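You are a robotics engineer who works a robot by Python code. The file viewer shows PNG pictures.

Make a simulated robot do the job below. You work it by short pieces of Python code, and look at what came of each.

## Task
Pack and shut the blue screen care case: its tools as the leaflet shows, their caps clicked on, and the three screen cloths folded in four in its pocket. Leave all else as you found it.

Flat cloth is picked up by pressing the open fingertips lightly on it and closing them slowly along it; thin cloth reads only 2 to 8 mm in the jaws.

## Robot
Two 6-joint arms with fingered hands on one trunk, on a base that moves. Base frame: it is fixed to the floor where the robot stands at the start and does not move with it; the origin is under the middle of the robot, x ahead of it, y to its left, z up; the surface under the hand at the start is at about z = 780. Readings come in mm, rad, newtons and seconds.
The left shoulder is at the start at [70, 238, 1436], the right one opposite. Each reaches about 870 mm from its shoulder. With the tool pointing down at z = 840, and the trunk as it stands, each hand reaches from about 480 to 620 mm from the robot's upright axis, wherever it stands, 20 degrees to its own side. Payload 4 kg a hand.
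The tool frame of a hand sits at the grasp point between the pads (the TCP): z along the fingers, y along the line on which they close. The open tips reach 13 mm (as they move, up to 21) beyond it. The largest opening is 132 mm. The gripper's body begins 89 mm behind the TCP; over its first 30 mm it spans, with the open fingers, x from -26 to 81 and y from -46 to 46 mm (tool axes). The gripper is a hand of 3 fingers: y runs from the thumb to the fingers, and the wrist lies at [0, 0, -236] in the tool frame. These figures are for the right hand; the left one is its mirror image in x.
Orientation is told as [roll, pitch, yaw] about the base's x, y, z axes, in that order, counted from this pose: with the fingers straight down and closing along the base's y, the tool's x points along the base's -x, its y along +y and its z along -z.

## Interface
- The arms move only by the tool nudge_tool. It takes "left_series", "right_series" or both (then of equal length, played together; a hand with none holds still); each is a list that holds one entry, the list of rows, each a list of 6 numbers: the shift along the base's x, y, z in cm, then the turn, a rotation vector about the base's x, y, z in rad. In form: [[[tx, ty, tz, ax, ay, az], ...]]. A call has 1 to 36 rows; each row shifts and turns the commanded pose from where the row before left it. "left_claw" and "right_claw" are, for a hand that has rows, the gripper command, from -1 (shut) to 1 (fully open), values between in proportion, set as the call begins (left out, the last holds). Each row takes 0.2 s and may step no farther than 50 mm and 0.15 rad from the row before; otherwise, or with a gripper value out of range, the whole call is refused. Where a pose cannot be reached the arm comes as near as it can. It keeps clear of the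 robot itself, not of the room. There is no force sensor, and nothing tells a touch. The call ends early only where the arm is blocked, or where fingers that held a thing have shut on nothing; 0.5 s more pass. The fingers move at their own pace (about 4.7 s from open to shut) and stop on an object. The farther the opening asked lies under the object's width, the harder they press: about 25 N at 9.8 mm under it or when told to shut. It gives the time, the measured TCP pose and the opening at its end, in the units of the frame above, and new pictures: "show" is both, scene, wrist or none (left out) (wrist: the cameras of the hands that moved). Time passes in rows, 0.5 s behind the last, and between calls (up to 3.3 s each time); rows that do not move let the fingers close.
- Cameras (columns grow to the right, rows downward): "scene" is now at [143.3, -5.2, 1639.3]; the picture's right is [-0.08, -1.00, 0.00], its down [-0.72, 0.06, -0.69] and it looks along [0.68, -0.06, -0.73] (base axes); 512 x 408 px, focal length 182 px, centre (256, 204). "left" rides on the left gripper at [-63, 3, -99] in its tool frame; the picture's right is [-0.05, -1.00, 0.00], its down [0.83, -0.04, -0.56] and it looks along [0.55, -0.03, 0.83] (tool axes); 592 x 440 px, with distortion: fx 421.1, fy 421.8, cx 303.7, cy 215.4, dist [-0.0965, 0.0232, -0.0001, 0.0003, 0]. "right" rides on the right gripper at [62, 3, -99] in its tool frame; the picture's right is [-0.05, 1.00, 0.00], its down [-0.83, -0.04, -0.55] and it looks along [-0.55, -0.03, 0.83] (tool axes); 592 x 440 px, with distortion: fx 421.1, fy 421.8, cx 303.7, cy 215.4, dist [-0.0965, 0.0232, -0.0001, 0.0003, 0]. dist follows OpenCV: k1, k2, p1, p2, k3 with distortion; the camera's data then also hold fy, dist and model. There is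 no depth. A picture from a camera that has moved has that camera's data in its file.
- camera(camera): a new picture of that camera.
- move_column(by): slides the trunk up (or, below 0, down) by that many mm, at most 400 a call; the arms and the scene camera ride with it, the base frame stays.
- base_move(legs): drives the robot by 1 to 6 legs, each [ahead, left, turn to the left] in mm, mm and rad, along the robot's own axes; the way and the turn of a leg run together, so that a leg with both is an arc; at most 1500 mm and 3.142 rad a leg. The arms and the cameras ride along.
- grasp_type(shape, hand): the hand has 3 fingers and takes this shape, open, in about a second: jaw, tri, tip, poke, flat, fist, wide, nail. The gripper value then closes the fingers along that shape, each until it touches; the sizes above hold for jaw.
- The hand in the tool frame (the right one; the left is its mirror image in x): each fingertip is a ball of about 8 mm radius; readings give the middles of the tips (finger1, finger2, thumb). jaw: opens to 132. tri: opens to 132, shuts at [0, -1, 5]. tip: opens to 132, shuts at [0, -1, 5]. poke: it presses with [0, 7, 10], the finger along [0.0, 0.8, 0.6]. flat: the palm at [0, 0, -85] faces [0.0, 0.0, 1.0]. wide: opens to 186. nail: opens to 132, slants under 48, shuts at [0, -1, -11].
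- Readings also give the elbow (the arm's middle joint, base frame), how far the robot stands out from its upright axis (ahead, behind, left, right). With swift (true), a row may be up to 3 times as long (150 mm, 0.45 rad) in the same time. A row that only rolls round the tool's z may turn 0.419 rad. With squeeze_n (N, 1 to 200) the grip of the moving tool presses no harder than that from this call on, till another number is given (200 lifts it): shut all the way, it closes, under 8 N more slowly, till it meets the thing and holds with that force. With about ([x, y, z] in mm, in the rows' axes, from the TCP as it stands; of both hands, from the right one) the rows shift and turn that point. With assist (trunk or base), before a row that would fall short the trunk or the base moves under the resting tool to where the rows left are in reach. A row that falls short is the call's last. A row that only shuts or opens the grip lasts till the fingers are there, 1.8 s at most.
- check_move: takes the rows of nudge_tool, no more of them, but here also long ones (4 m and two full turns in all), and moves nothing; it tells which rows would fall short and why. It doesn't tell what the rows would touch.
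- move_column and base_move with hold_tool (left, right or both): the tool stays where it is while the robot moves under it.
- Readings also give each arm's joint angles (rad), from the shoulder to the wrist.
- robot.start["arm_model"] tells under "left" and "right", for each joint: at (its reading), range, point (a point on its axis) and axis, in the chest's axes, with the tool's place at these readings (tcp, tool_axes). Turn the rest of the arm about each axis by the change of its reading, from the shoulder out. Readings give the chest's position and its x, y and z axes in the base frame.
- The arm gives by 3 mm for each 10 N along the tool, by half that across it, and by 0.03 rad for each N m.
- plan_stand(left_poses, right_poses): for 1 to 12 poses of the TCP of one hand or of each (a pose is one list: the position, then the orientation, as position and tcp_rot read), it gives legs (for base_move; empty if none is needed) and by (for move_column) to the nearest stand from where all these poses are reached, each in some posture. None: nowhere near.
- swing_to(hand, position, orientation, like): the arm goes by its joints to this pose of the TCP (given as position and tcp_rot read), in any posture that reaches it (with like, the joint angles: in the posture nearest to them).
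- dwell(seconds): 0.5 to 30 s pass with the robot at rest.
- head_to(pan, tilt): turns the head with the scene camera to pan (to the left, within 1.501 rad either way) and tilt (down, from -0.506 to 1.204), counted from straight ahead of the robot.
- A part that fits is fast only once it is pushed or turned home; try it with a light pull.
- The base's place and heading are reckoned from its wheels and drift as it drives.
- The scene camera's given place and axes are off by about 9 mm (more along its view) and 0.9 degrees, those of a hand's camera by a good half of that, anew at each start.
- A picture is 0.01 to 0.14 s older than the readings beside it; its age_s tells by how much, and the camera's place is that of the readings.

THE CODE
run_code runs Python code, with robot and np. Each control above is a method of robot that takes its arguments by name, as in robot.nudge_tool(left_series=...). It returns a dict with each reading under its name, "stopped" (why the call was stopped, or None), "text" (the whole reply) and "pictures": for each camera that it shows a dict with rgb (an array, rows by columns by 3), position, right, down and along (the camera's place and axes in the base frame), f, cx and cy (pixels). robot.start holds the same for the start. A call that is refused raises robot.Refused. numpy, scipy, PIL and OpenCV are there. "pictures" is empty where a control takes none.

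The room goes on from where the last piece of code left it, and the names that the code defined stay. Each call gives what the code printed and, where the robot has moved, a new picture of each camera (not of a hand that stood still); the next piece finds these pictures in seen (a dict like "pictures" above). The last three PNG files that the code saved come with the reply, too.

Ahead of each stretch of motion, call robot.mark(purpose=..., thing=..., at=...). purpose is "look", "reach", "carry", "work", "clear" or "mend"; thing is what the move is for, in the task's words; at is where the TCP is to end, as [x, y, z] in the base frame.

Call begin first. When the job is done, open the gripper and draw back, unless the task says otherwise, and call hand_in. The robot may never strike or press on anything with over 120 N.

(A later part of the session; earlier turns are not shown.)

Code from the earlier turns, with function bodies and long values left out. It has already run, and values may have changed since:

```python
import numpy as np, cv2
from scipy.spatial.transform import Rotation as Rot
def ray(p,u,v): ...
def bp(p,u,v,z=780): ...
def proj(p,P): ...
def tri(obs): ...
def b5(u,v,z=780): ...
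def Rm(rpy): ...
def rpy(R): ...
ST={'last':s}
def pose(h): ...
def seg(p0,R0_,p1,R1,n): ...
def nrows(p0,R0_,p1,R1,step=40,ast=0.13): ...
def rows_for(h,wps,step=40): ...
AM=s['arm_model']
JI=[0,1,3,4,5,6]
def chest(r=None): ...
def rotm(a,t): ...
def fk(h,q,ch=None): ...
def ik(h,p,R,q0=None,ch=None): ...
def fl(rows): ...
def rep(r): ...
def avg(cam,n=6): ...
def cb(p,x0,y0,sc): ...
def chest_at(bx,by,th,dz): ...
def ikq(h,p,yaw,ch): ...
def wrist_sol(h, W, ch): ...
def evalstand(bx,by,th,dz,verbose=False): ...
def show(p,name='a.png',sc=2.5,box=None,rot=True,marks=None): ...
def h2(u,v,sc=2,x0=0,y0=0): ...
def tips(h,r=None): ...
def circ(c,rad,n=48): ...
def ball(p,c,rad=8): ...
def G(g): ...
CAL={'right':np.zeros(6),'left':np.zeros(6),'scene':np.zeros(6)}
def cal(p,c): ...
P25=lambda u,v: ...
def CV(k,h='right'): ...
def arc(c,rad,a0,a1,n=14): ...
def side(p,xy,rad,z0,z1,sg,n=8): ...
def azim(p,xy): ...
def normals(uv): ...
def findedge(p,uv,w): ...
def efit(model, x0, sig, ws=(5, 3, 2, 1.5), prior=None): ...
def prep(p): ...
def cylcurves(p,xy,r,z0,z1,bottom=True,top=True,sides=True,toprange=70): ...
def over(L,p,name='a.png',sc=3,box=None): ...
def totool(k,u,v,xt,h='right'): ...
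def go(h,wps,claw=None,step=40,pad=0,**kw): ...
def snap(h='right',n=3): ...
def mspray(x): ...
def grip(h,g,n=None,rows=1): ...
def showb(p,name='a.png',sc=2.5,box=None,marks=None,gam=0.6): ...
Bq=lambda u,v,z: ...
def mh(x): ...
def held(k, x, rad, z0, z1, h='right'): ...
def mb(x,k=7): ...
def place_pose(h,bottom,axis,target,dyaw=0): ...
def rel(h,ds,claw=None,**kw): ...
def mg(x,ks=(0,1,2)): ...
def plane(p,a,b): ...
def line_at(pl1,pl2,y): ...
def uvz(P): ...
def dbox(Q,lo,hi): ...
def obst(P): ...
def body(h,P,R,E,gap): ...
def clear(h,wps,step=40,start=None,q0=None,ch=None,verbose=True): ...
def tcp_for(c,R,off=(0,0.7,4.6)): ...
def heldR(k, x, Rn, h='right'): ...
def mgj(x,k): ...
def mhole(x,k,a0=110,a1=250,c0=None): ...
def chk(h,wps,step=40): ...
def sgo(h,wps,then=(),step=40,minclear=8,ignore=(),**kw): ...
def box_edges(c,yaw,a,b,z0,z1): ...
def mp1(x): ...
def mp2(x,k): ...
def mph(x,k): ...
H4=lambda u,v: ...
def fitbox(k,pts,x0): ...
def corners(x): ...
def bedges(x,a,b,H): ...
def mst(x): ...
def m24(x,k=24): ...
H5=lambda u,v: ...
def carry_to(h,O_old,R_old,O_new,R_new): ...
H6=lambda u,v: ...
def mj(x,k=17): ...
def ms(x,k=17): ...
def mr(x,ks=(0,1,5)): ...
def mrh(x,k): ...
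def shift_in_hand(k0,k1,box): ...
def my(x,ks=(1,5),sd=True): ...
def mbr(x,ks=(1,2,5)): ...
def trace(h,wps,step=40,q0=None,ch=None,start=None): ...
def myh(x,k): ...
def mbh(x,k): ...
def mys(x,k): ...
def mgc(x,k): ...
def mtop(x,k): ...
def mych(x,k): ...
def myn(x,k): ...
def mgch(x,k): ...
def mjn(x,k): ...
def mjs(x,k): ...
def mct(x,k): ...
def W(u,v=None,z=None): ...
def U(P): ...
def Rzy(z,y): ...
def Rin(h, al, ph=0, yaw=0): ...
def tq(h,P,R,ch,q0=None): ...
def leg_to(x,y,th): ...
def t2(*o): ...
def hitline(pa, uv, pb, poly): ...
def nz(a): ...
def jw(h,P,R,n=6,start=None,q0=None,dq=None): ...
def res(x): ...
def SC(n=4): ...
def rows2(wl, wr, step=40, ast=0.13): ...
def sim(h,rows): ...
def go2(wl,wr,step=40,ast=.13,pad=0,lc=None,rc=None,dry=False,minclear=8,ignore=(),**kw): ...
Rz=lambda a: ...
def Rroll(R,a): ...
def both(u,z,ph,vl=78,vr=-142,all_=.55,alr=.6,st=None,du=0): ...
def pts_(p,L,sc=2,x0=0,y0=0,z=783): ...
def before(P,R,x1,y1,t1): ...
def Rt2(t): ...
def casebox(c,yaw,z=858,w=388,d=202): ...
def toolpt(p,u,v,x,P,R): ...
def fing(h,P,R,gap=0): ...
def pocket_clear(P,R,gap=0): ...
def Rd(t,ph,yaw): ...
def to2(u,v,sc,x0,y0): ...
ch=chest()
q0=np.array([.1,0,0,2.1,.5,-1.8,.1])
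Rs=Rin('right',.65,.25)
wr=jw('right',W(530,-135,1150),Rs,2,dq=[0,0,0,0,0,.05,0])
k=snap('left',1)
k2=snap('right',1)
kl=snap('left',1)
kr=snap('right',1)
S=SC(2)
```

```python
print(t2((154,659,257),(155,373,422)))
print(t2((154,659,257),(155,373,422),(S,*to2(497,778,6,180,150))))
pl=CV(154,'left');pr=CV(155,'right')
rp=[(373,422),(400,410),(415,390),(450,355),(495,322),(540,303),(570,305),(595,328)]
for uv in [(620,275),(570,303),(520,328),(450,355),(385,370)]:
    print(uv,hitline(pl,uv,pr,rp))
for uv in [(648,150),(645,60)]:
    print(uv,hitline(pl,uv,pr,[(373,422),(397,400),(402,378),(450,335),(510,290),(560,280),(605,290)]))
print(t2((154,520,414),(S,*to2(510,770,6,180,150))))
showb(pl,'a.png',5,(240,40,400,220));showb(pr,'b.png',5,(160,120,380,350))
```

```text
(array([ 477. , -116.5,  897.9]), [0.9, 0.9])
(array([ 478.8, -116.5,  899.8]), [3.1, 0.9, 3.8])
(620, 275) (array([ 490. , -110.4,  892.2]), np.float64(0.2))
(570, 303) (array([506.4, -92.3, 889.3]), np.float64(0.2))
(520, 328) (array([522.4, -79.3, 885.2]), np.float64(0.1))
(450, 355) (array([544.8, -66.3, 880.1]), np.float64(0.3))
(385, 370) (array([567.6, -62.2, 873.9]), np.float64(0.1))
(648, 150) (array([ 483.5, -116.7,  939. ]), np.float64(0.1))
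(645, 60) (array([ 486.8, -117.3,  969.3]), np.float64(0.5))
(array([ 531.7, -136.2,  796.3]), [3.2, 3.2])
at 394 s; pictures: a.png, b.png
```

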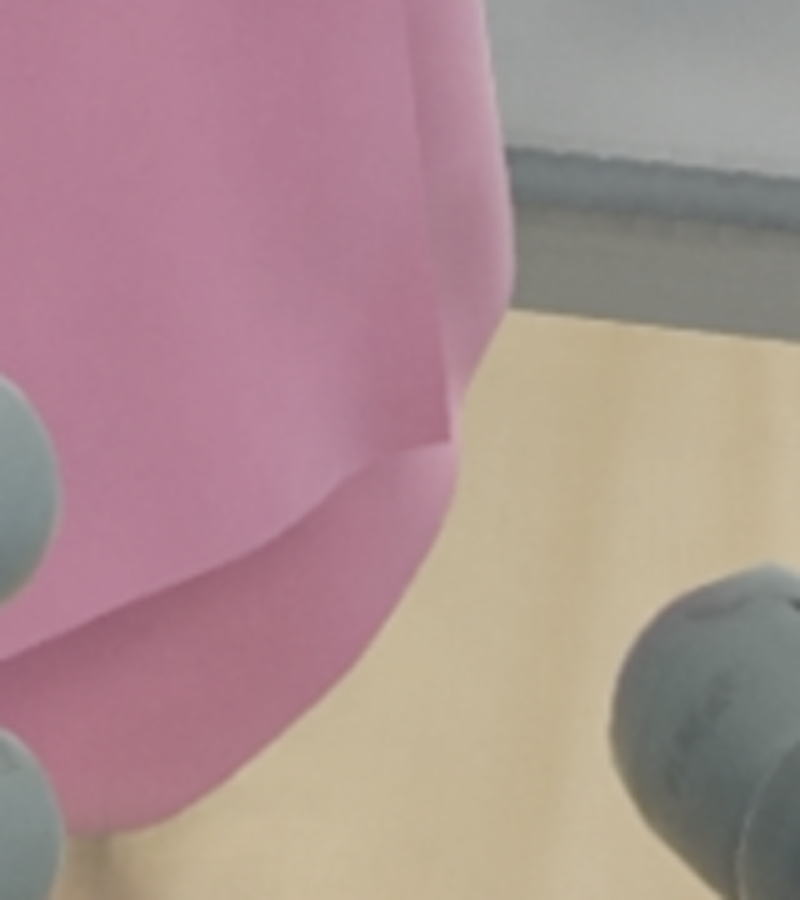

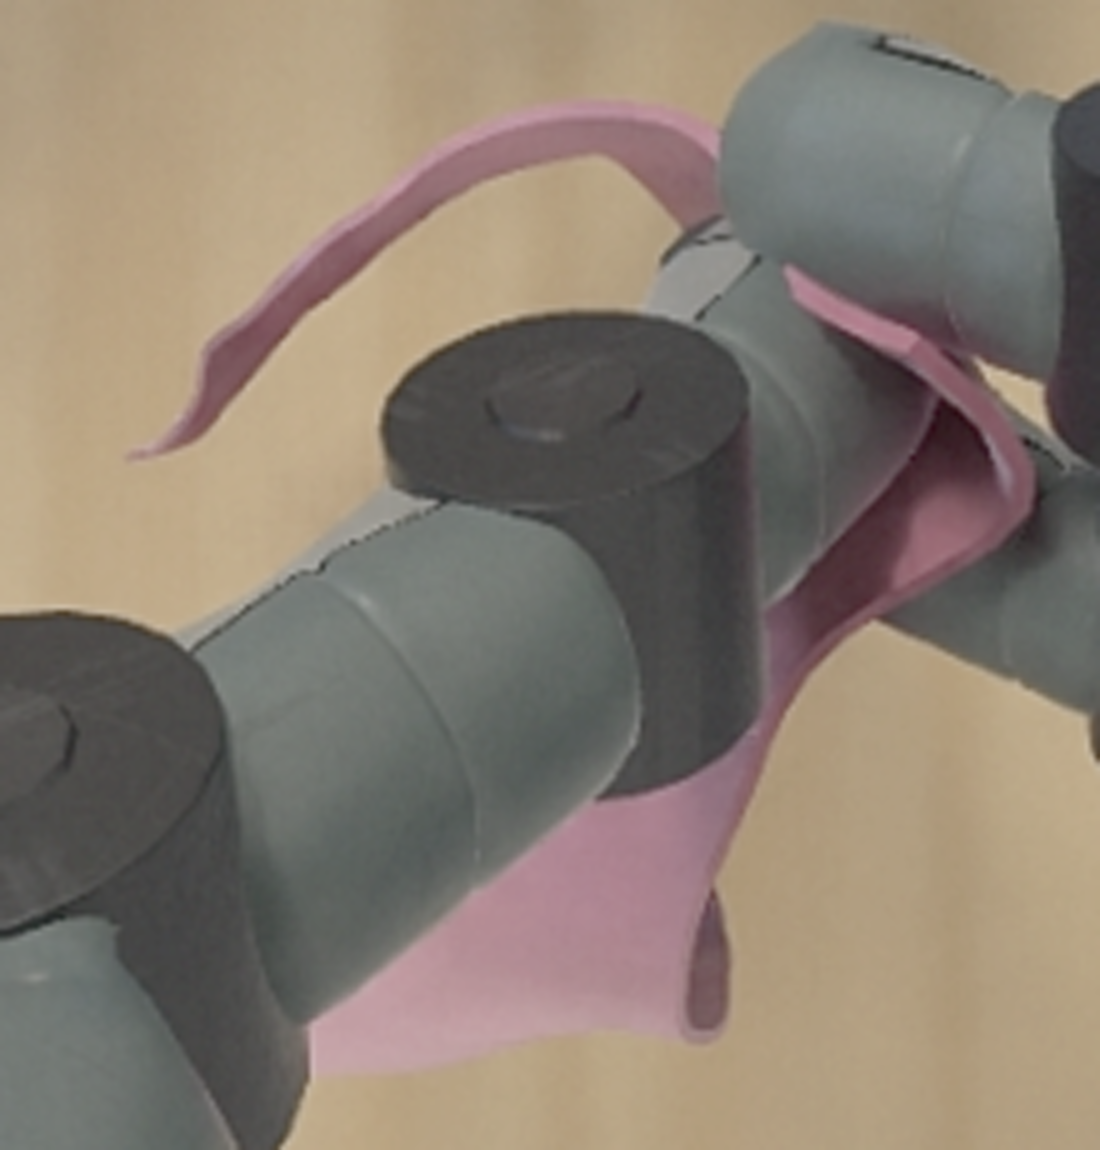

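```python
print(JI)
ch=chest();qr=np.array(ST['last']['right_joint angles']);ql=np.array(ST['last']['left_joint angles']);print(qr.round(2),ql.round(2))
for z in (1150,1110):
  for a in (.7,1.0,1.3):
    for al,ph in ((.65,.25),(.85,.1),(1.0,.1)):
        out=[]
        for u in (520,590):
            best=None
            for v in range(-60,-260,-10):
                q,e=tq('right',W(u,v,z),Rin('right',al,ph,-a),ch,qr)
                if e<1.5 and q[1]>-.15 and abs(q[4])<1.99: best=(u,v,q);break
            out.append(best)
        print(z,a,al,ph,out)
```

```text
[0, 1, 3, 4, 5, 6]
[ 0.3 -0.1  0.   2.1  0.7 -2.   0.3] [ 0.   0.3  0.   1.2  1.7 -1.5 -0.3]
1150 0.7 0.65 0.25 [(520, -200, [0.04, -0.1, 2.37, 0.27, -1.81, 0.72]), (590, -190, [0.22, -0.12, 2.13, 0.24, -1.75, 0.71])]
1150 0.7 0.85 0.1 [(520, -150, [-0.02, -0.12, 2.33, 0.48, -1.66, 0.81]), (590, -140, [0.17, -0.14, 2.09, 0.45, -1.62, 0.8])]
1150 0.7 1.0 0.1 [(520, -130, [-0.12, -0.13, 2.32, 0.58, -1.47, 0.74]), (590, -120, [0.09, -0.14, 2.09, 0.56, -1.45, 0.74])]
1150 1.0 0.65 0.25 [(520, -240, [-0.01, -0.12, 2.43, 0.07, -1.75, 0.9]), (590, -230, [0.18, -0.14, 2.19, 0.04, -1.7, 0.9])]
1150 1.0 0.85 0.1 [(520, -200, [-0.12, -0.07, 2.43, 0.32, -1.54, 1.03]), (590, -190, [0.09, -0.12, 2.2, 0.28, -1.52, 1.01])]
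1150 1.0 1.0 0.1 [(520, -180, [-0.24, -0.13, 2.43, 0.39, -1.32, 0.92]), (590, -180, [-0.01, -0.09, 2.21, 0.39, -1.31, 0.97])]
1150 1.3 0.65 0.25 [None, None]
1150 1.3 0.85 0.1 [(520, -250, [-0.18, -0.09, 2.48, 0.1, -1.47, 1.22]), (590, -240, [0.04, -0.13, 2.26, 0.06, -1.46, 1.21])]
1150 1.3 1.0 0.1 [(520, -240, [-0.31, -0.1, 2.48, 0.17, -1.21, 1.17]), (590, -230, [-0.08, -0.14, 2.28, 0.12, -1.23, 1.16])]
1110 0.7 0.65 0.25 [(520, -200, [-0.05, -0.09, 2.31, 0.28, -1.67, 0.68]), (590, -190, [0.15, -0.11, 2.08, 0.25, -1.63, 0.68])]
1110 0.7 0.85 0.1 [(520, -150, [-0.1, -0.1, 2.26, 0.49, -1.53, 0.74]), (590, -140, [0.11, -0.12, 2.03, 0.46, -1.5, 0.74])]
1110 0.7 1.0 0.1 [(520, -130, [-0.18, -0.11, 2.24, 0.62, -1.35, 0.66]), (590, -120, [0.03, -0.13, 2.01, 0.59, -1.34, 0.67])]
1110 1.0 0.65 0.25 [(520, -240, [-0.11, -0.11, 2.37, 0.09, -1.6, 0.89]), (590, -230, [0.1, -0.13, 2.14, 0.06, -1.57, 0.89])]
1110 1.0 0.85 0.1 [(520, -200, [-0.2, -0.06, 2.36, 0.34, -1.39, 0.98]), (590, -190, [0.01, -0.1, 2.14, 0.3, -1.39, 0.97])]
1110 1.0 1.0 0.1 [(520, -180, [-0.3, -0.11, 2.34, 0.43, -1.18, 0.87]), (590, -170, [-0.08, -0.14, 2.13, 0.38, -1.19, 0.88])]
1110 1.3 0.65 0.25 [None, None]
1110 1.3 0.85 0.1 [(520, -250, [-0.26, -0.07, 2.41, 0.12, -1.31, 1.21]), (590, -240, [-0.04, -0.12, 2.19, 0.08, -1.32, 1.2])]
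1110 1.3 1.0 0.1 [(520, -240, [-0.38, -0.08, 2.39, 0.19, -1.05, 1.15]), (590, -230, [-0.14, -0.12, 2.2, 0.15, -1.09, 1.15])]
at 394 s; pictures: none, as the robot has not moved
```

```python
wr=[(W(585,-142,1142),Rin('right',.85,.18,-.72),12)]
wl=[(W(505,-5,915),Rin('left',1.5,0,.5))]
go2(wl,wr,ast=.08,dry=True)
```

```text
left rows 9 err 0.0 q [-0.06, 0.03, 1.11, 1.81, -1.11, -0.55] q1min 0.03 {}
right rows 9 err 0.0 q [0.1, -0.19, 2.13, 0.36, -1.56, 0.7] q1min -0.19 {}
hands apart 254
at 394 s; pictures: scene
```

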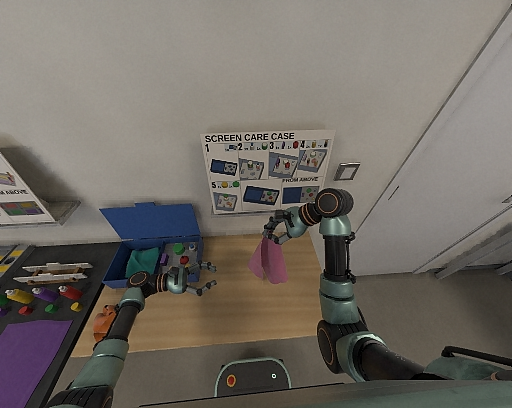

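```python
print(AM['right']['range'],AM['left']['range'])
for v in (-130,-118,-105):
    go2(wl,[(W(585,v,1142),Rin('right',.85,.18,-.72),12)],ast=.08,dry=True)
for b in (.6,.7,.8):
    go2([(W(570,-92,890),Rin('left',1.5,0,b))],wr,ast=.08,dry=True)
```

```text
[[-1.15192, 2.96706], [-0.40143, 2.56563], [0.0, 0.0], [0.03491, 2.51327], [-2.86234, 2.86234], [-2.00713, 2.00713], [-3.00197, 3.00197]] [[-1.15192, 2.96706], [-0.40143, 2.56563], [0.0, 0.0], [0.03491, 2.51327], [-2.86234, 2.86234], [-2.00713, 2.00713], [-3.00197, 3.00197]]
left rows 9 err 0.0 q [-0.06, 0.03, 1.11, 1.81, -1.11, -0.55] q1min 0.03 {}
right rows 9 err 0.0 q [0.1, -0.26, 2.13, 0.3, -1.57, 0.67] q1min -0.26 {}
hands apart 245 right hand would fall short: row 8, 9 (row 8: the arm would meet the robot's body; short by 3.0 mm and 0.035 rad; no clear posture reaches the last pose from here; it does with the base 71.0 mm ahead and 71.0 to the left; it does with the tool turned by [0.105, 0.14, 0.192] rad about the base axes; with assist the robot looks for a place from which the rows are in reach)
left fingertips at the last pose, as now bent (base frame): [[528.0, -42.0, 926.0], [527.0, -40.0, 902.0], [482.0, -60.0, 914.0]]
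right fingertips at the last pose, as now bent (base frame): [[581.0, -170.0, 1148.0], [575.0, -
left rows 9 err 0.0 q [-0.06, 0.03, 1.11, 1.81, -1.11, -0.55] q1min 0.03 {}
right rows 9 err 0.0 q [0.09, -0.33, 2.12, 0.24, -1.56, 0.63] q1min -0.33 {}
hands apart 237 right hand would fall short: row 7, 8, 9 (row 7: the arm would meet the robot's body; short by 6.0 mm and 0.07 rad; no clear posture reaches the last pose from here; it does with the base 71.0 mm ahead and 71.0 to the left; it does with the tool turned by [0.105, 0.14, 0.192] rad about the base axes; with assist the robot looks for a place from which the rows are in reach)
left fingertips at the last pose, as now bent (base frame): [[528.0, -42.0, 926.0], [527.0, -40.0, 902.0], [482.0, -60.0, 914.0]]
right fingertips at the last pose, as now bent (base frame): [[582.0, -158.0, 1148.0], [576.0,
left rows 9 err 0.0 q [-0.06, 0.03, 1.11, 1.81, -1.11, -0.55] q1min 0.03 {}
right rows 9 err 0.0 q [0.09, -0.4, 2.11, 0.18, -1.56, 0.59] q1min -0.4 {}
hands apart 228 right hand would fall short: row 6, 7, 8, 9 (row 6: the arm would meet the robot's body; short by 7.0 mm and 0.07 rad; no clear posture reaches the last pose from here; it does with the base 71.0 mm ahead and 71.0 to the left; it does with the tool turned by [0.105, 0.14, 0.192] rad about the base axes; with assist the robot looks for a place from which the rows are in reach)
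left fingertips at the last pose, as now bent (base frame): [[528.0, -42.0, 926.0], [527.0, -40.0, 902.0], [482.0, -60.0, 914.0]]
right fingertips at the last pose, as now bent (base frame): [[584.0, -145.0, 1148.0], [578
left rows 18 err 0.0 q [0.21, -0.14, 0.65, 1.88, -0.96, -0.83] q1min -0.14 {}
right rows 18 err 0.0 q [0.1, -0.19, 2.13, 0.36, -1.56, 0.7] q1min -0.19 {}
hands apart 207 
left rows 18 err 0.0 q [0.14, -0.17, 0.74, 1.94, -0.88, -0.86] q1min -0.17 {}
right rows 18 err 0.0 q [0.1, -0.19, 2.13, 0.36, -1.56, 0.7] q1min -0.19 {}
hands apart 204 
left rows 18 err 0.0 q [0.08, -0.2, 0.8, 2.02, -0.8, -0.93] q1min -0.2 {}
right rows 18 err 0.0 q [0.1, -0.19, 2.13, 0.36, -1.56, 0.7] q1min -0.19 {}
hands apart 201 left hand would fall short: row 17, 18 (row 17: the arm would meet the robot's body; short by 4.0 mm and 0.017 rad; no clear posture reaches the last pose from here; it does with the base 71.0 mm ahead and -71.0 to the left; it does with the tool turned by [0.262, 0.262, -0.367] rad about the base axes; with assist the robot looks for a place from which the rows are in reach)
left fingertips at the last pose, as now bent (base frame): [[584.0, -127.0, 902.0], [583.0, -126.0, 878.0], [546.0, -158.0, 890.0]]
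right fingertips at the last pose, as now bent (base frame): [[581.0, -183.0, 1148.0], [
at 394 s; pictures: scene
```

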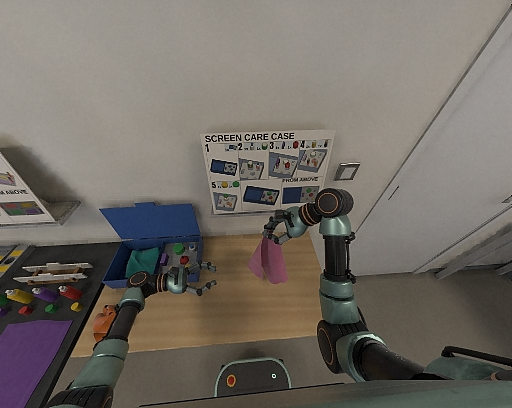

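```python
robot.mark(purpose='reach',thing='second corner of the pink screen cloth',at=W(500,-15,915).tolist())
go2([(W(500,-15,915),Rin('left',1.5,0,.68))],[(W(585,-143,1142),Rin('right',.85,.18,-.72),12)],ast=.07,lc=G(42),pad=3)
kl=snap('left',1);kr=snap('right',1);S=SC(1)
print(kl,kr)
showb(CV(kl,'left'),'a.png',2);showb(CV(kr,'right'),'b.png',2);showb(S,'c.png',6,(180,150,320,320))
```

```text
left rows 14 err 0.0 q [-0.18, -0.04, 1.23, 1.86, -0.93, -0.61] q1min -0.04 {}
right rows 14 err 0.0 q [0.11, -0.19, 2.13, 0.36, -1.56, 0.71] q1min -0.19 {}
hands apart 245 
left [497.4, -55.5, 913.4] [-0.049, -1.499, -0.923] gap 42.2 | right [571.8, -190.2, 1141.6] [0.267, 0.826, -2.169] gap 0.0 | t 397.0 stopped None
156 157
at 399 s; pictures: scene, right, left, a.png, b.png, c.png
```

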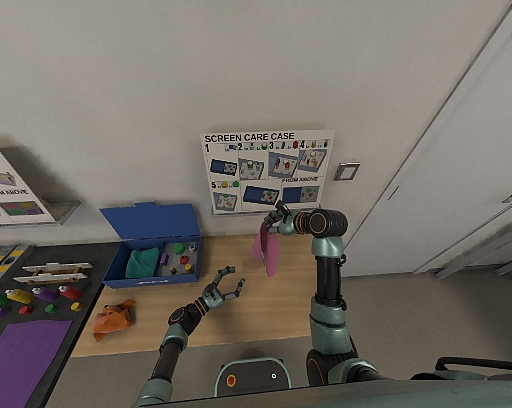

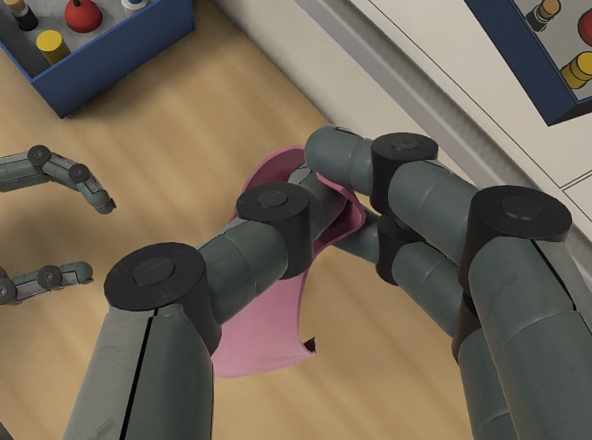

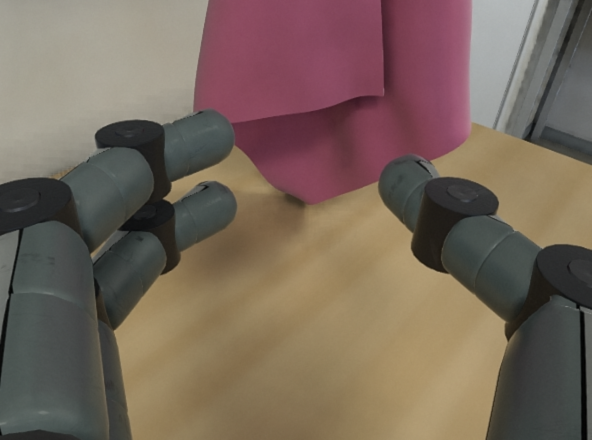

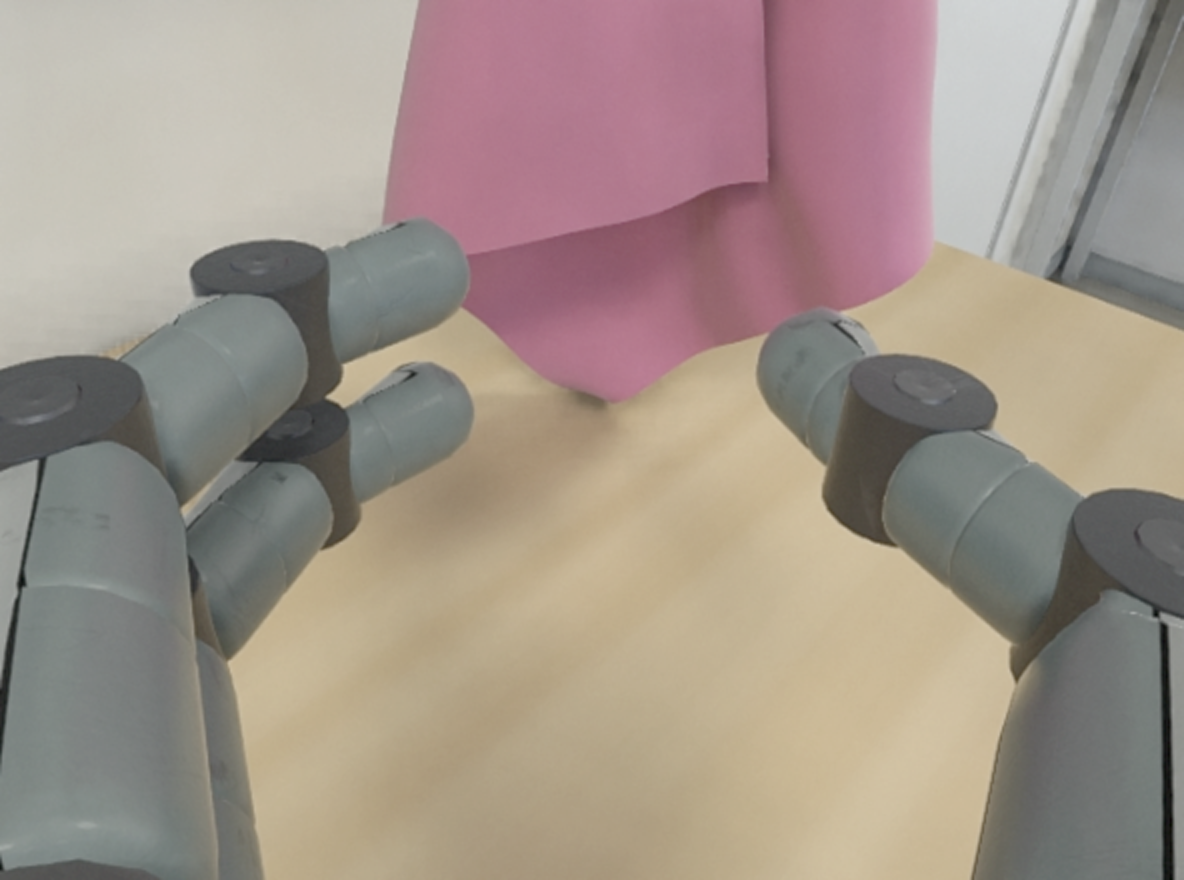

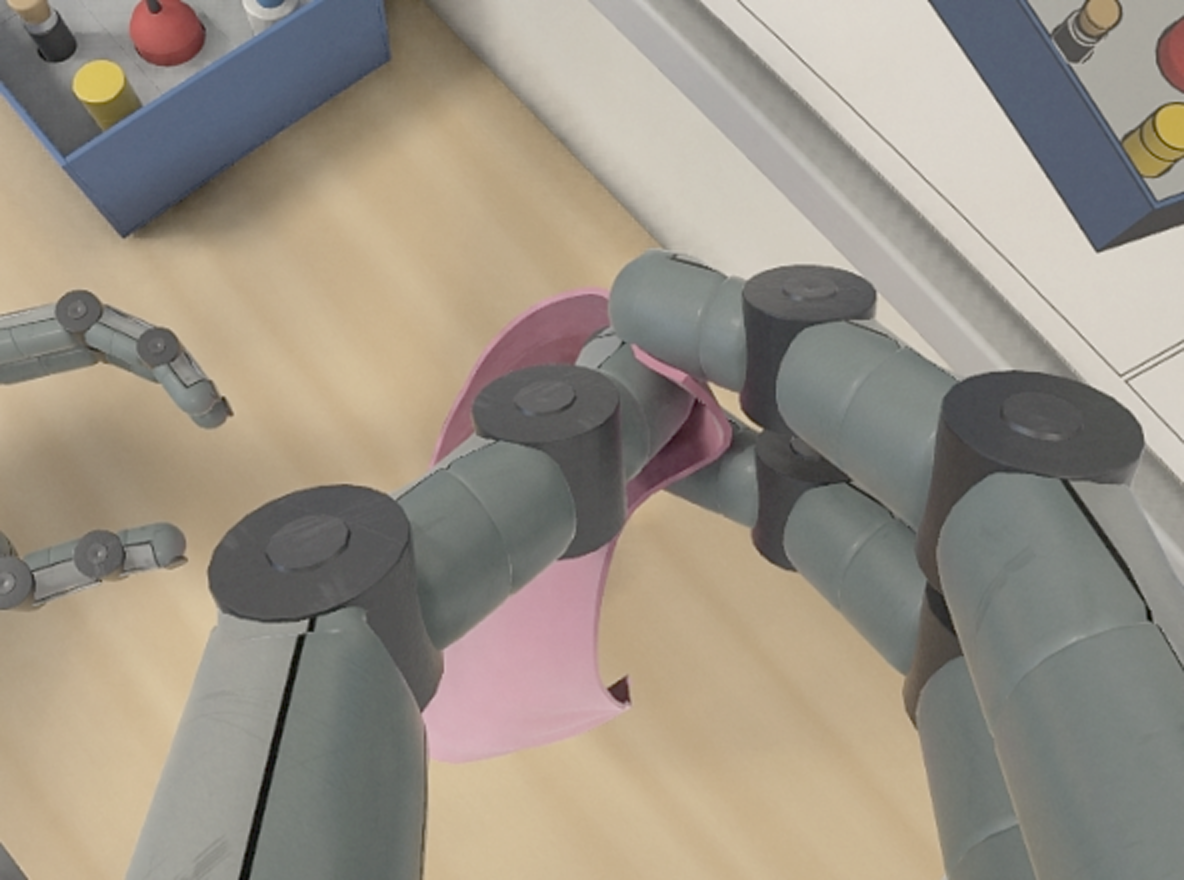

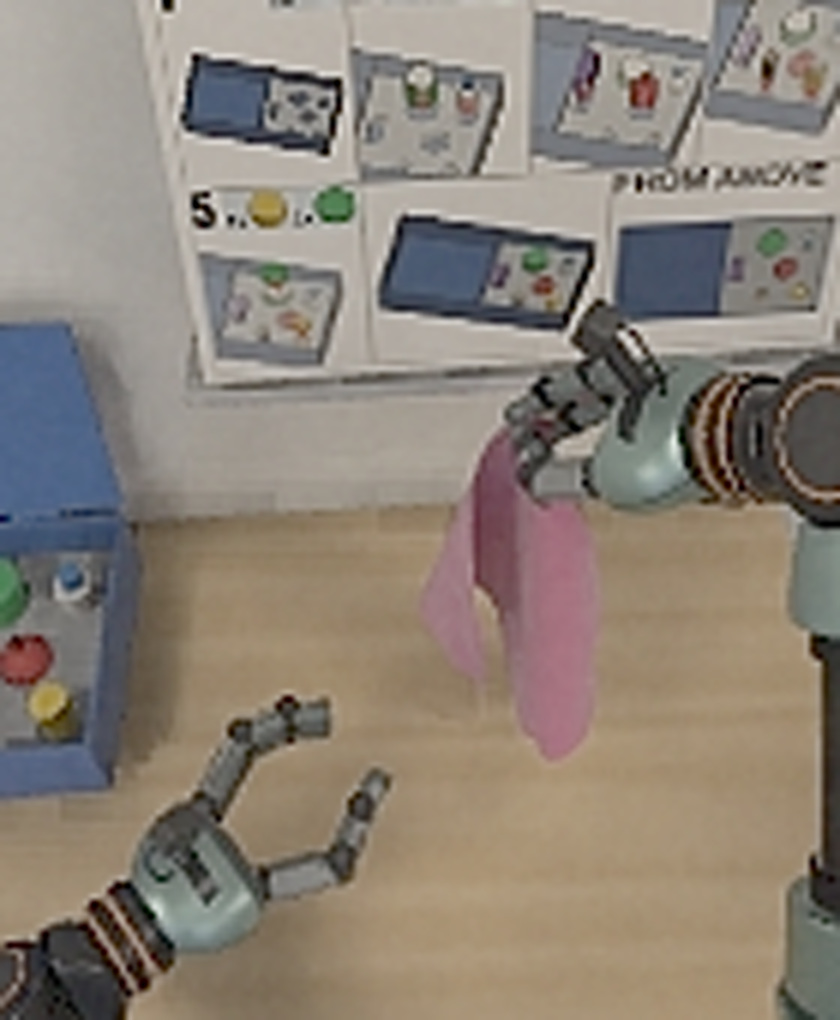

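```python
print(t2((156,767,182),(S,*to2(484,695,6,180,150))))
kl=snap('left',1);kr=snap('right',1);S=SC(1)
print(kl,kr)
showb(CV(kl,'left'),'a.png',2);showb(CV(kr,'right'),'b.png',2);showb(S,'c.png',12,(225,215,295,290))
```

```text
(array([ 534.9, -115.4,  907.2]), [3.4, 3.4])
158 159
at 402 s; pictures: a.png, b.png, c.png
```

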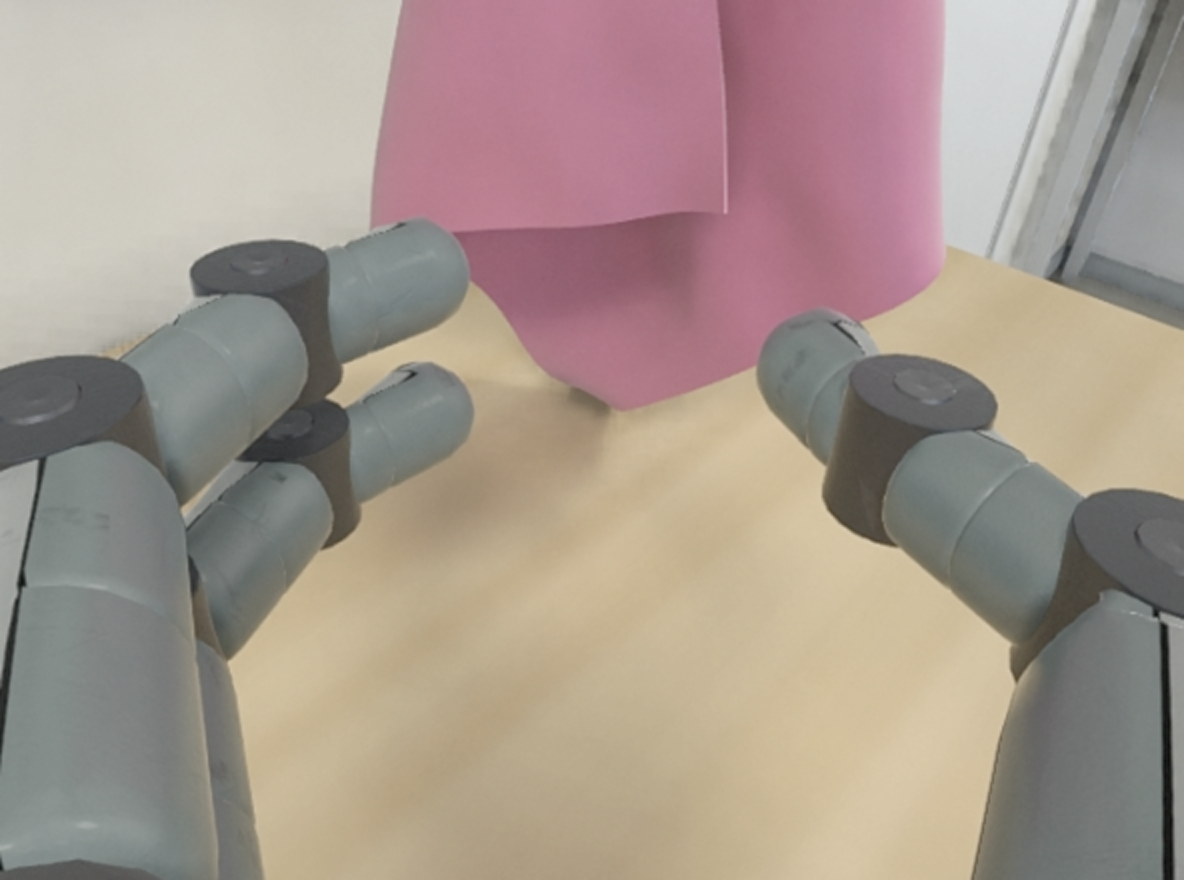

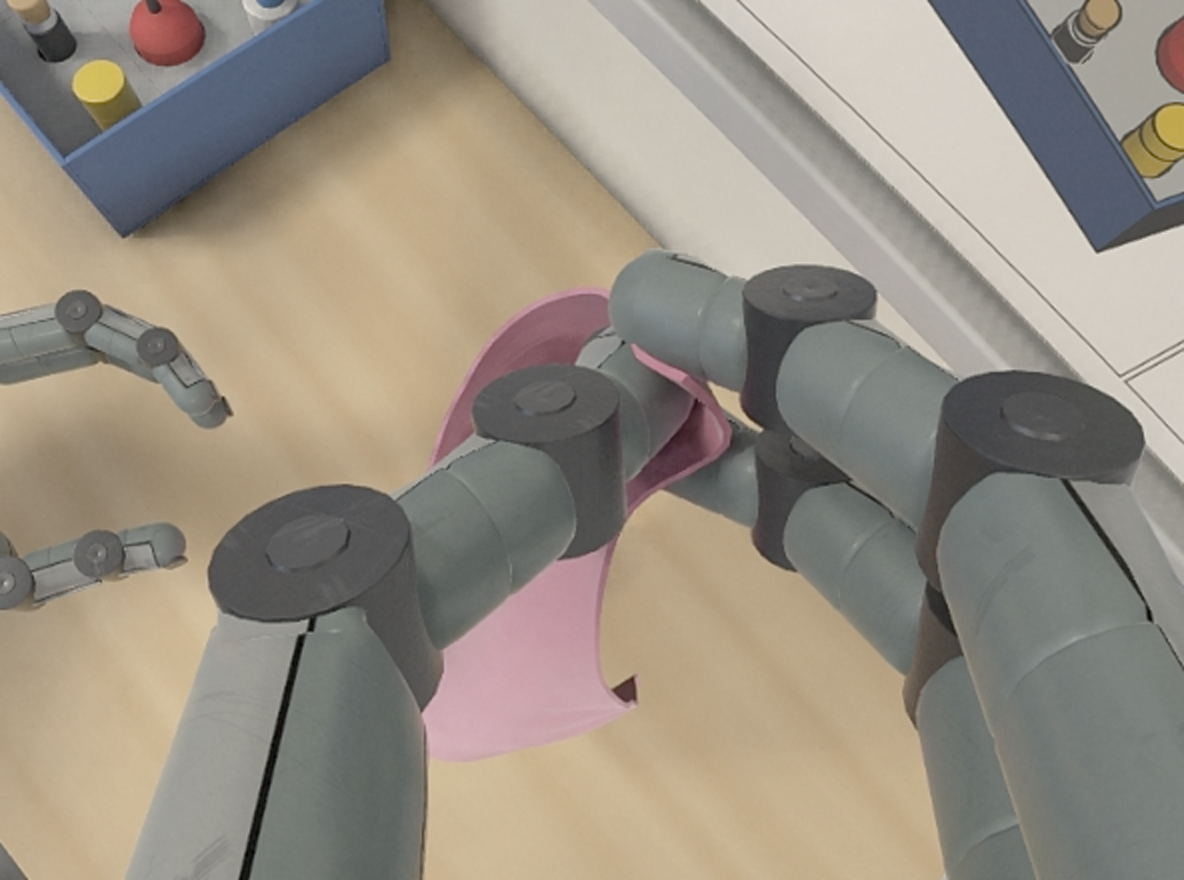

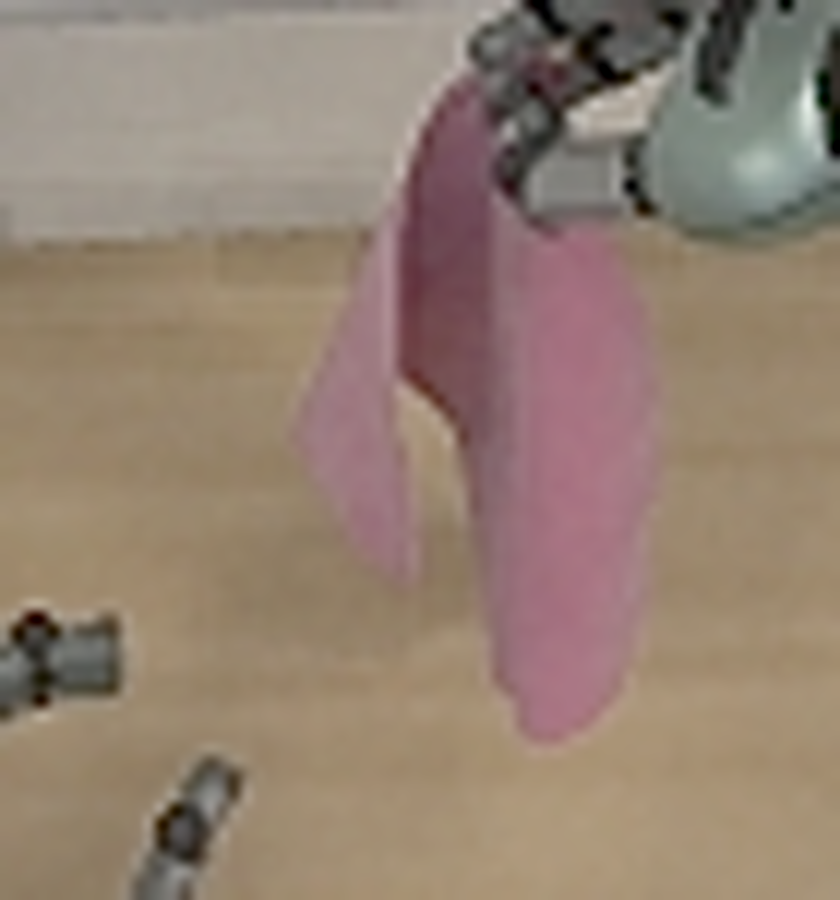

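```python
print(t2((158,727,213),(S,*to2(418,595,12,225,215))))
pl=CV(158,'left')
sp=[to2(a,b,12,225,215) for a,b in [(418,595),(375,565),(335,505),(295,435)]]
for uv in [(680,213),(620,224),(560,229),(480,232),(380,232)]:
    print(uv,hitline(pl,uv,S,sp))
sp=[to2(a,b,12,225,215) for a,b in [(420,595),(420,520),(402,420),(400,250)]]
for uv in [(726,150),(722,60),(718,5)]:
    print(uv,hitline(pl,uv,S,sp))
for i in range(3):
    p=cal(robot.camera(camera='left')['pictures']['left'],CAL['left']) if False else None
print({k:U(v).round() for k,v in zip('fft',tips('left'))} if False else [U(t).round() for t in tips('left')])
```

```text
(array([ 544.8, -113.4,  897. ]), [4.4, 4.4])
(680, 213) (array([ 552.8, -110.9,  892.7]), np.float64(0.0))
(620, 224) (array([ 564.3, -100.4,  889.2]), np.float64(0.1))
(560, 229) (array([578.4, -92.8, 885.7]), np.float64(0.1))
(480, 232) (array([599.9, -83.8, 880.8]), np.float64(0.0))
(380, 232) (array([630. , -72.4, 875.1]), np.float64(0.1))
(726, 150) (array([ 542. , -111.7,  912.2]), np.float64(0.1))
(722, 60) (array([ 546.4, -112.2,  932.4]), np.float64(0.1))
(718, 5) (array([ 549.1, -112. ,  944.1]), np.float64(0.0))
[array([526.,  -1., 925.]), array([526.,  -0., 902.]), array([480., -37., 912.])]
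at 402 s; pictures: none, as the robot has not moved
```

```python
def reach_ok(h,P,R):
    o=rows2([(P,R)] if h=='left' else None,[(P,R)] if h=='right' else None,45,.14)
    rows=o[h]
    if len(rows)>36: return None
    t=robot.check_move(**{h+'_series':fl(rows)})['text']
    return 'fall short' not in t
import time;t0=time.time()
for dl,dz in ((120,0),(120,80),(200,100),(200,180),(260,200)):
    res=[]
    lo,hi=-200,40
    for i in range(5):
        m=(lo+hi)/2
        if reach_ok('right',W(585+dl,m,1142+dz),Rin('right',.85,.18,-.72)): lo=m
        else: hi=m
    qR=tq('right',W(585+dl,lo,1142+dz),Rin('right',.85,.18,-.72),ch,qr)
    # left: wrist lateral limit at yaw 1.2
    l2,h2_=120,-120
    for i in range(5):
        m=(l2+h2_)/2
        if reach_ok('left',W(560+dl,m,912+dz),Rin('left',1.5,0,1.25)): l2=m
        else: h2_=m
    qL=tq('left',W(560+dl,l2,912+dz),Rin('left',1.5,0,1.25),ch,ql)
    print(dl,dz,'right v',lo,qR,'left v',l2,qL)
print(time.time()-t0)
```

```text
Traceback (most recent call last):
  File "code202", line 13, in <module>
    if reach_ok('right',W(585+dl,m,1142+dz),Rin('right',.85,.18,-.72)): lo=m
       ~~~~~~~~^^^^^^^^^^^^^^^^^^^^^^^^^^^^^^^^^^^^^^^^^^^^^^^^^^^^^^^
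  File "code202", line 2, in reach_ok
    o=rows2([(P,R)] if h=='left' else None,[(P,R)] if h=='right' else None,45,.14)
  File "code123", line 5, in rows2
    for a,b in zip(wl,wr):
               ~~~^^^^^^^
TypeError: 'NoneType' object is not iterable
at 402 s; pictures: none, as the robot has not moved
```

```python
def reach_ok(h,P,R):
    p0,R0=pose(h);n=8
    row=np.r_[(P-p0)/10/n,Rot.from_matrix(R@R0.T).as_rotvec()/n]
    t=robot.check_move(**{h+'_series':[[row.tolist()]*n]})['text']
    return 'fall short' not in t
t0=time.time()
for dl,dz in ((120,0),(120,80),(200,100),(200,180),(260,200)):
    lo,hi=-200,40
    for i in range(5):
        m=(lo+hi)/2
        if reach_ok('right',W(585+dl,m,1142+dz),Rin('right',.85,.18,-.72)): lo=m
        else: hi=m
    qR=tq('right',W(585+dl,lo,1142+dz),Rin('right',.85,.18,-.72),ch,qr)
    l2,h2_=120,-120
    for i in range(5):
        m=(l2+h2_)/2
        if reach_ok('left',W(560+dl,m,912+dz),Rin('left',1.5,0,1.25)): l2=m
        else: h2_=m
    qL=tq('left',W(560+dl,l2,912+dz),Rin('left',1.5,0,1.25),ch,ql)
    print(dl,dz,'right v',lo,qR,'left v',l2,qL)
print(time.time()-t0)
```

```text
120 0 right v -117.5 ([0.44, -0.19, 1.65, 0.34, -1.4, 0.71], np.float64(0.0)) left v 15.0 ([0.22, -0.17, 0.73, 2.64, -0.56, -1.33], np.float64(0.0))
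120 80 right v -125.0 ([0.57, -0.18, 1.74, 0.34, -1.59, 0.8], np.float64(0.0)) left v 37.5 ([0.03, -0.16, 1.27, 2.04, -0.32, -0.68], np.float64(0.0))
200 100 right v -110.0 ([0.82, -0.16, 1.34, 0.36, -1.44, 0.79], np.float64(0.0)) left v 30.0 ([0.29, -0.15, 1.0, 2.14, -0.3, -0.75], np.float64(0.0))
200 180 right v -110.0 ([0.97, -0.16, 1.34, 0.36, -1.57, 0.87], np.float64(0.0)) left v 45.0 ([0.22, -0.15, 1.36, 1.12, -0.29, 0.29], np.float64(0.0))
260 200 right v -95.0 ([1.22, -0.16, 0.91, 0.38, -1.38, 0.83], np.float64(0.0)) left v 30.0 ([0.43, -0.16, 1.12, 1.18, -0.25, 0.24], np.float64(0.0))
4.26995849609375
at 402 s; pictures: scene
```

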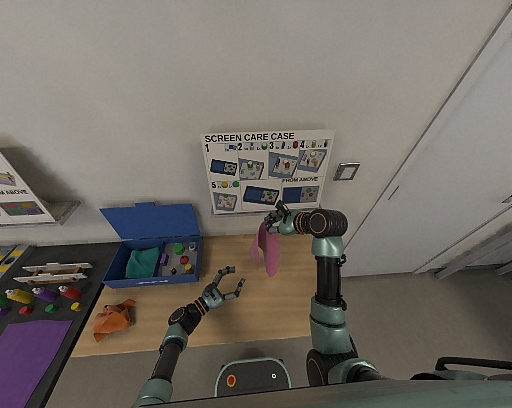

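```python
def Rzyaw(z,yawdeg):
    z=np.array(z,float);z/=np.linalg.norm(z);a=np.radians(yawdeg);y=np.array([np.cos(a),np.sin(a),0.]);y[2]=-(y[:2]@z[:2])/z[2]
    return Rzy(z,y/np.linalg.norm(y))
for u in (545,580):
  for zz in ((.36,.36,-.86),(.3,.42,-.86),(.4,.3,-.87)):
    R=Rzyaw(zz,-62);lo,hi=-260,-100
    for i in range(5):
        m=(lo+hi)/2
        if reach_ok('right',W(u,m,1135),R): lo=m
        else: hi=m
    print(u,zz,lo,tq('right',W(u,lo,1135),R,ch,qr))
for u in (545,580):
  for al,b in ((1.4,.2),(1.3,.2),(1.4,.4)):
    lo,hi=-60,-220
    for i in range(5):
        m=(lo+hi)/2
        if reach_ok('left',W(u,m,900),Rin('left',al,0,b)): lo=m
        else: hi=m
    print(u,al,b,lo,tq('left',W(u,lo,900),Rin('left',al,0,b),ch,ql))
```

```text
545 (0.36, 0.36, -0.86) -180.0 ([0.23, -0.15, 2.14, 0.24, -1.98, 1.26], np.float64(0.0))
545 (0.3, 0.42, -0.86) -165.0 ([0.26, -0.15, 2.09, 0.32, -2.01, 1.34], np.float64(0.0))
545 (0.4, 0.3, -0.87) -195.0 ([0.21, -0.16, 2.18, 0.17, -1.96, 1.19], np.float64(0.0))
580 (0.36, 0.36, -0.86) -170.0 ([0.32, -0.17, 2.01, 0.21, -1.93, 1.25], np.float64(0.0))
580 (0.3, 0.42, -0.86) -160.0 ([0.35, -0.14, 1.95, 0.31, -1.96, 1.33], np.float64(0.0))
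580 (0.4, 0.3, -0.87) -185.0 ([0.3, -0.18, 2.05, 0.14, -1.92, 1.18], np.float64(0.0))
545 1.4 0.2 -150.0 ([0.41, -0.17, 0.48, 1.49, -1.15, -0.66], np.float64(0.0))
545 1.3 0.2 -130.0 ([0.29, -0.16, 0.76, 1.31, -1.14, -0.44], np.float64(0.0))
545 1.4 0.4 -120.0 ([0.16, -0.16, 0.85, 1.52, -1.02, -0.54], np.float64(0.0))
580 1.4 0.2 -60 ([0.6, -0.02, 0.19, 1.59, -1.26, -0.77], np.float64(3.9))
580 1.3 0.2 -155.0 ([0.61, -0.18, 0.21, 1.46, -1.06, -0.69], np.float64(0.0))
580 1.4 0.4 -125.0 ([0.33, -0.16, 0.61, 1.59, -1.01, -0.63], np.float64(0.0))
at 402 s; pictures: scene
```

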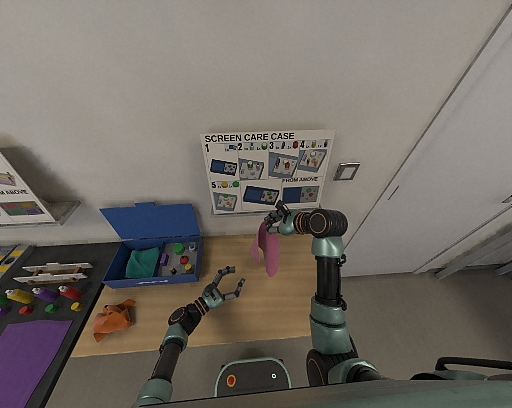

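```python
robot.mark(purpose='reach',thing='second corner of the pink screen cloth',at=W(525,-25,915).tolist())
go2([(W(525,-25,915),Rin('left',1.42,0,.4))],[(W(572,-168,1146),Rzyaw((.31,.41,-.86),-60),10)],ast=.06,lc=G(38),pad=6)
kl=snap('left',1);kr=snap('right',1);S=SC(1)
print(kl,kr)
showb(CV(kl,'left'),'a.png',2);showb(CV(kr,'right'),'b.png',2);showb(S,'c.png',12,(225,215,295,290))
```

```text
left rows 17 err 0.0 q [0.04, 0.01, 1.07, 1.63, -1.14, -0.44] q1min -0.03 {}
right rows 17 err 0.0 q [0.35, -0.13, 2.01, 0.33, -1.99, 1.31] q1min -0.19 {}
hands apart 248 
left [521.8, -68.0, 915.0] [0.019, -1.419, -1.267] gap 37.8 | right [555.9, -214.1, 1145.9] [-0.257, 0.478, -2.82] gap 0.0 | t 405.2 stopped None
160 161
at 407 s; pictures: scene, right, left, a.png, b.png, c.png
```

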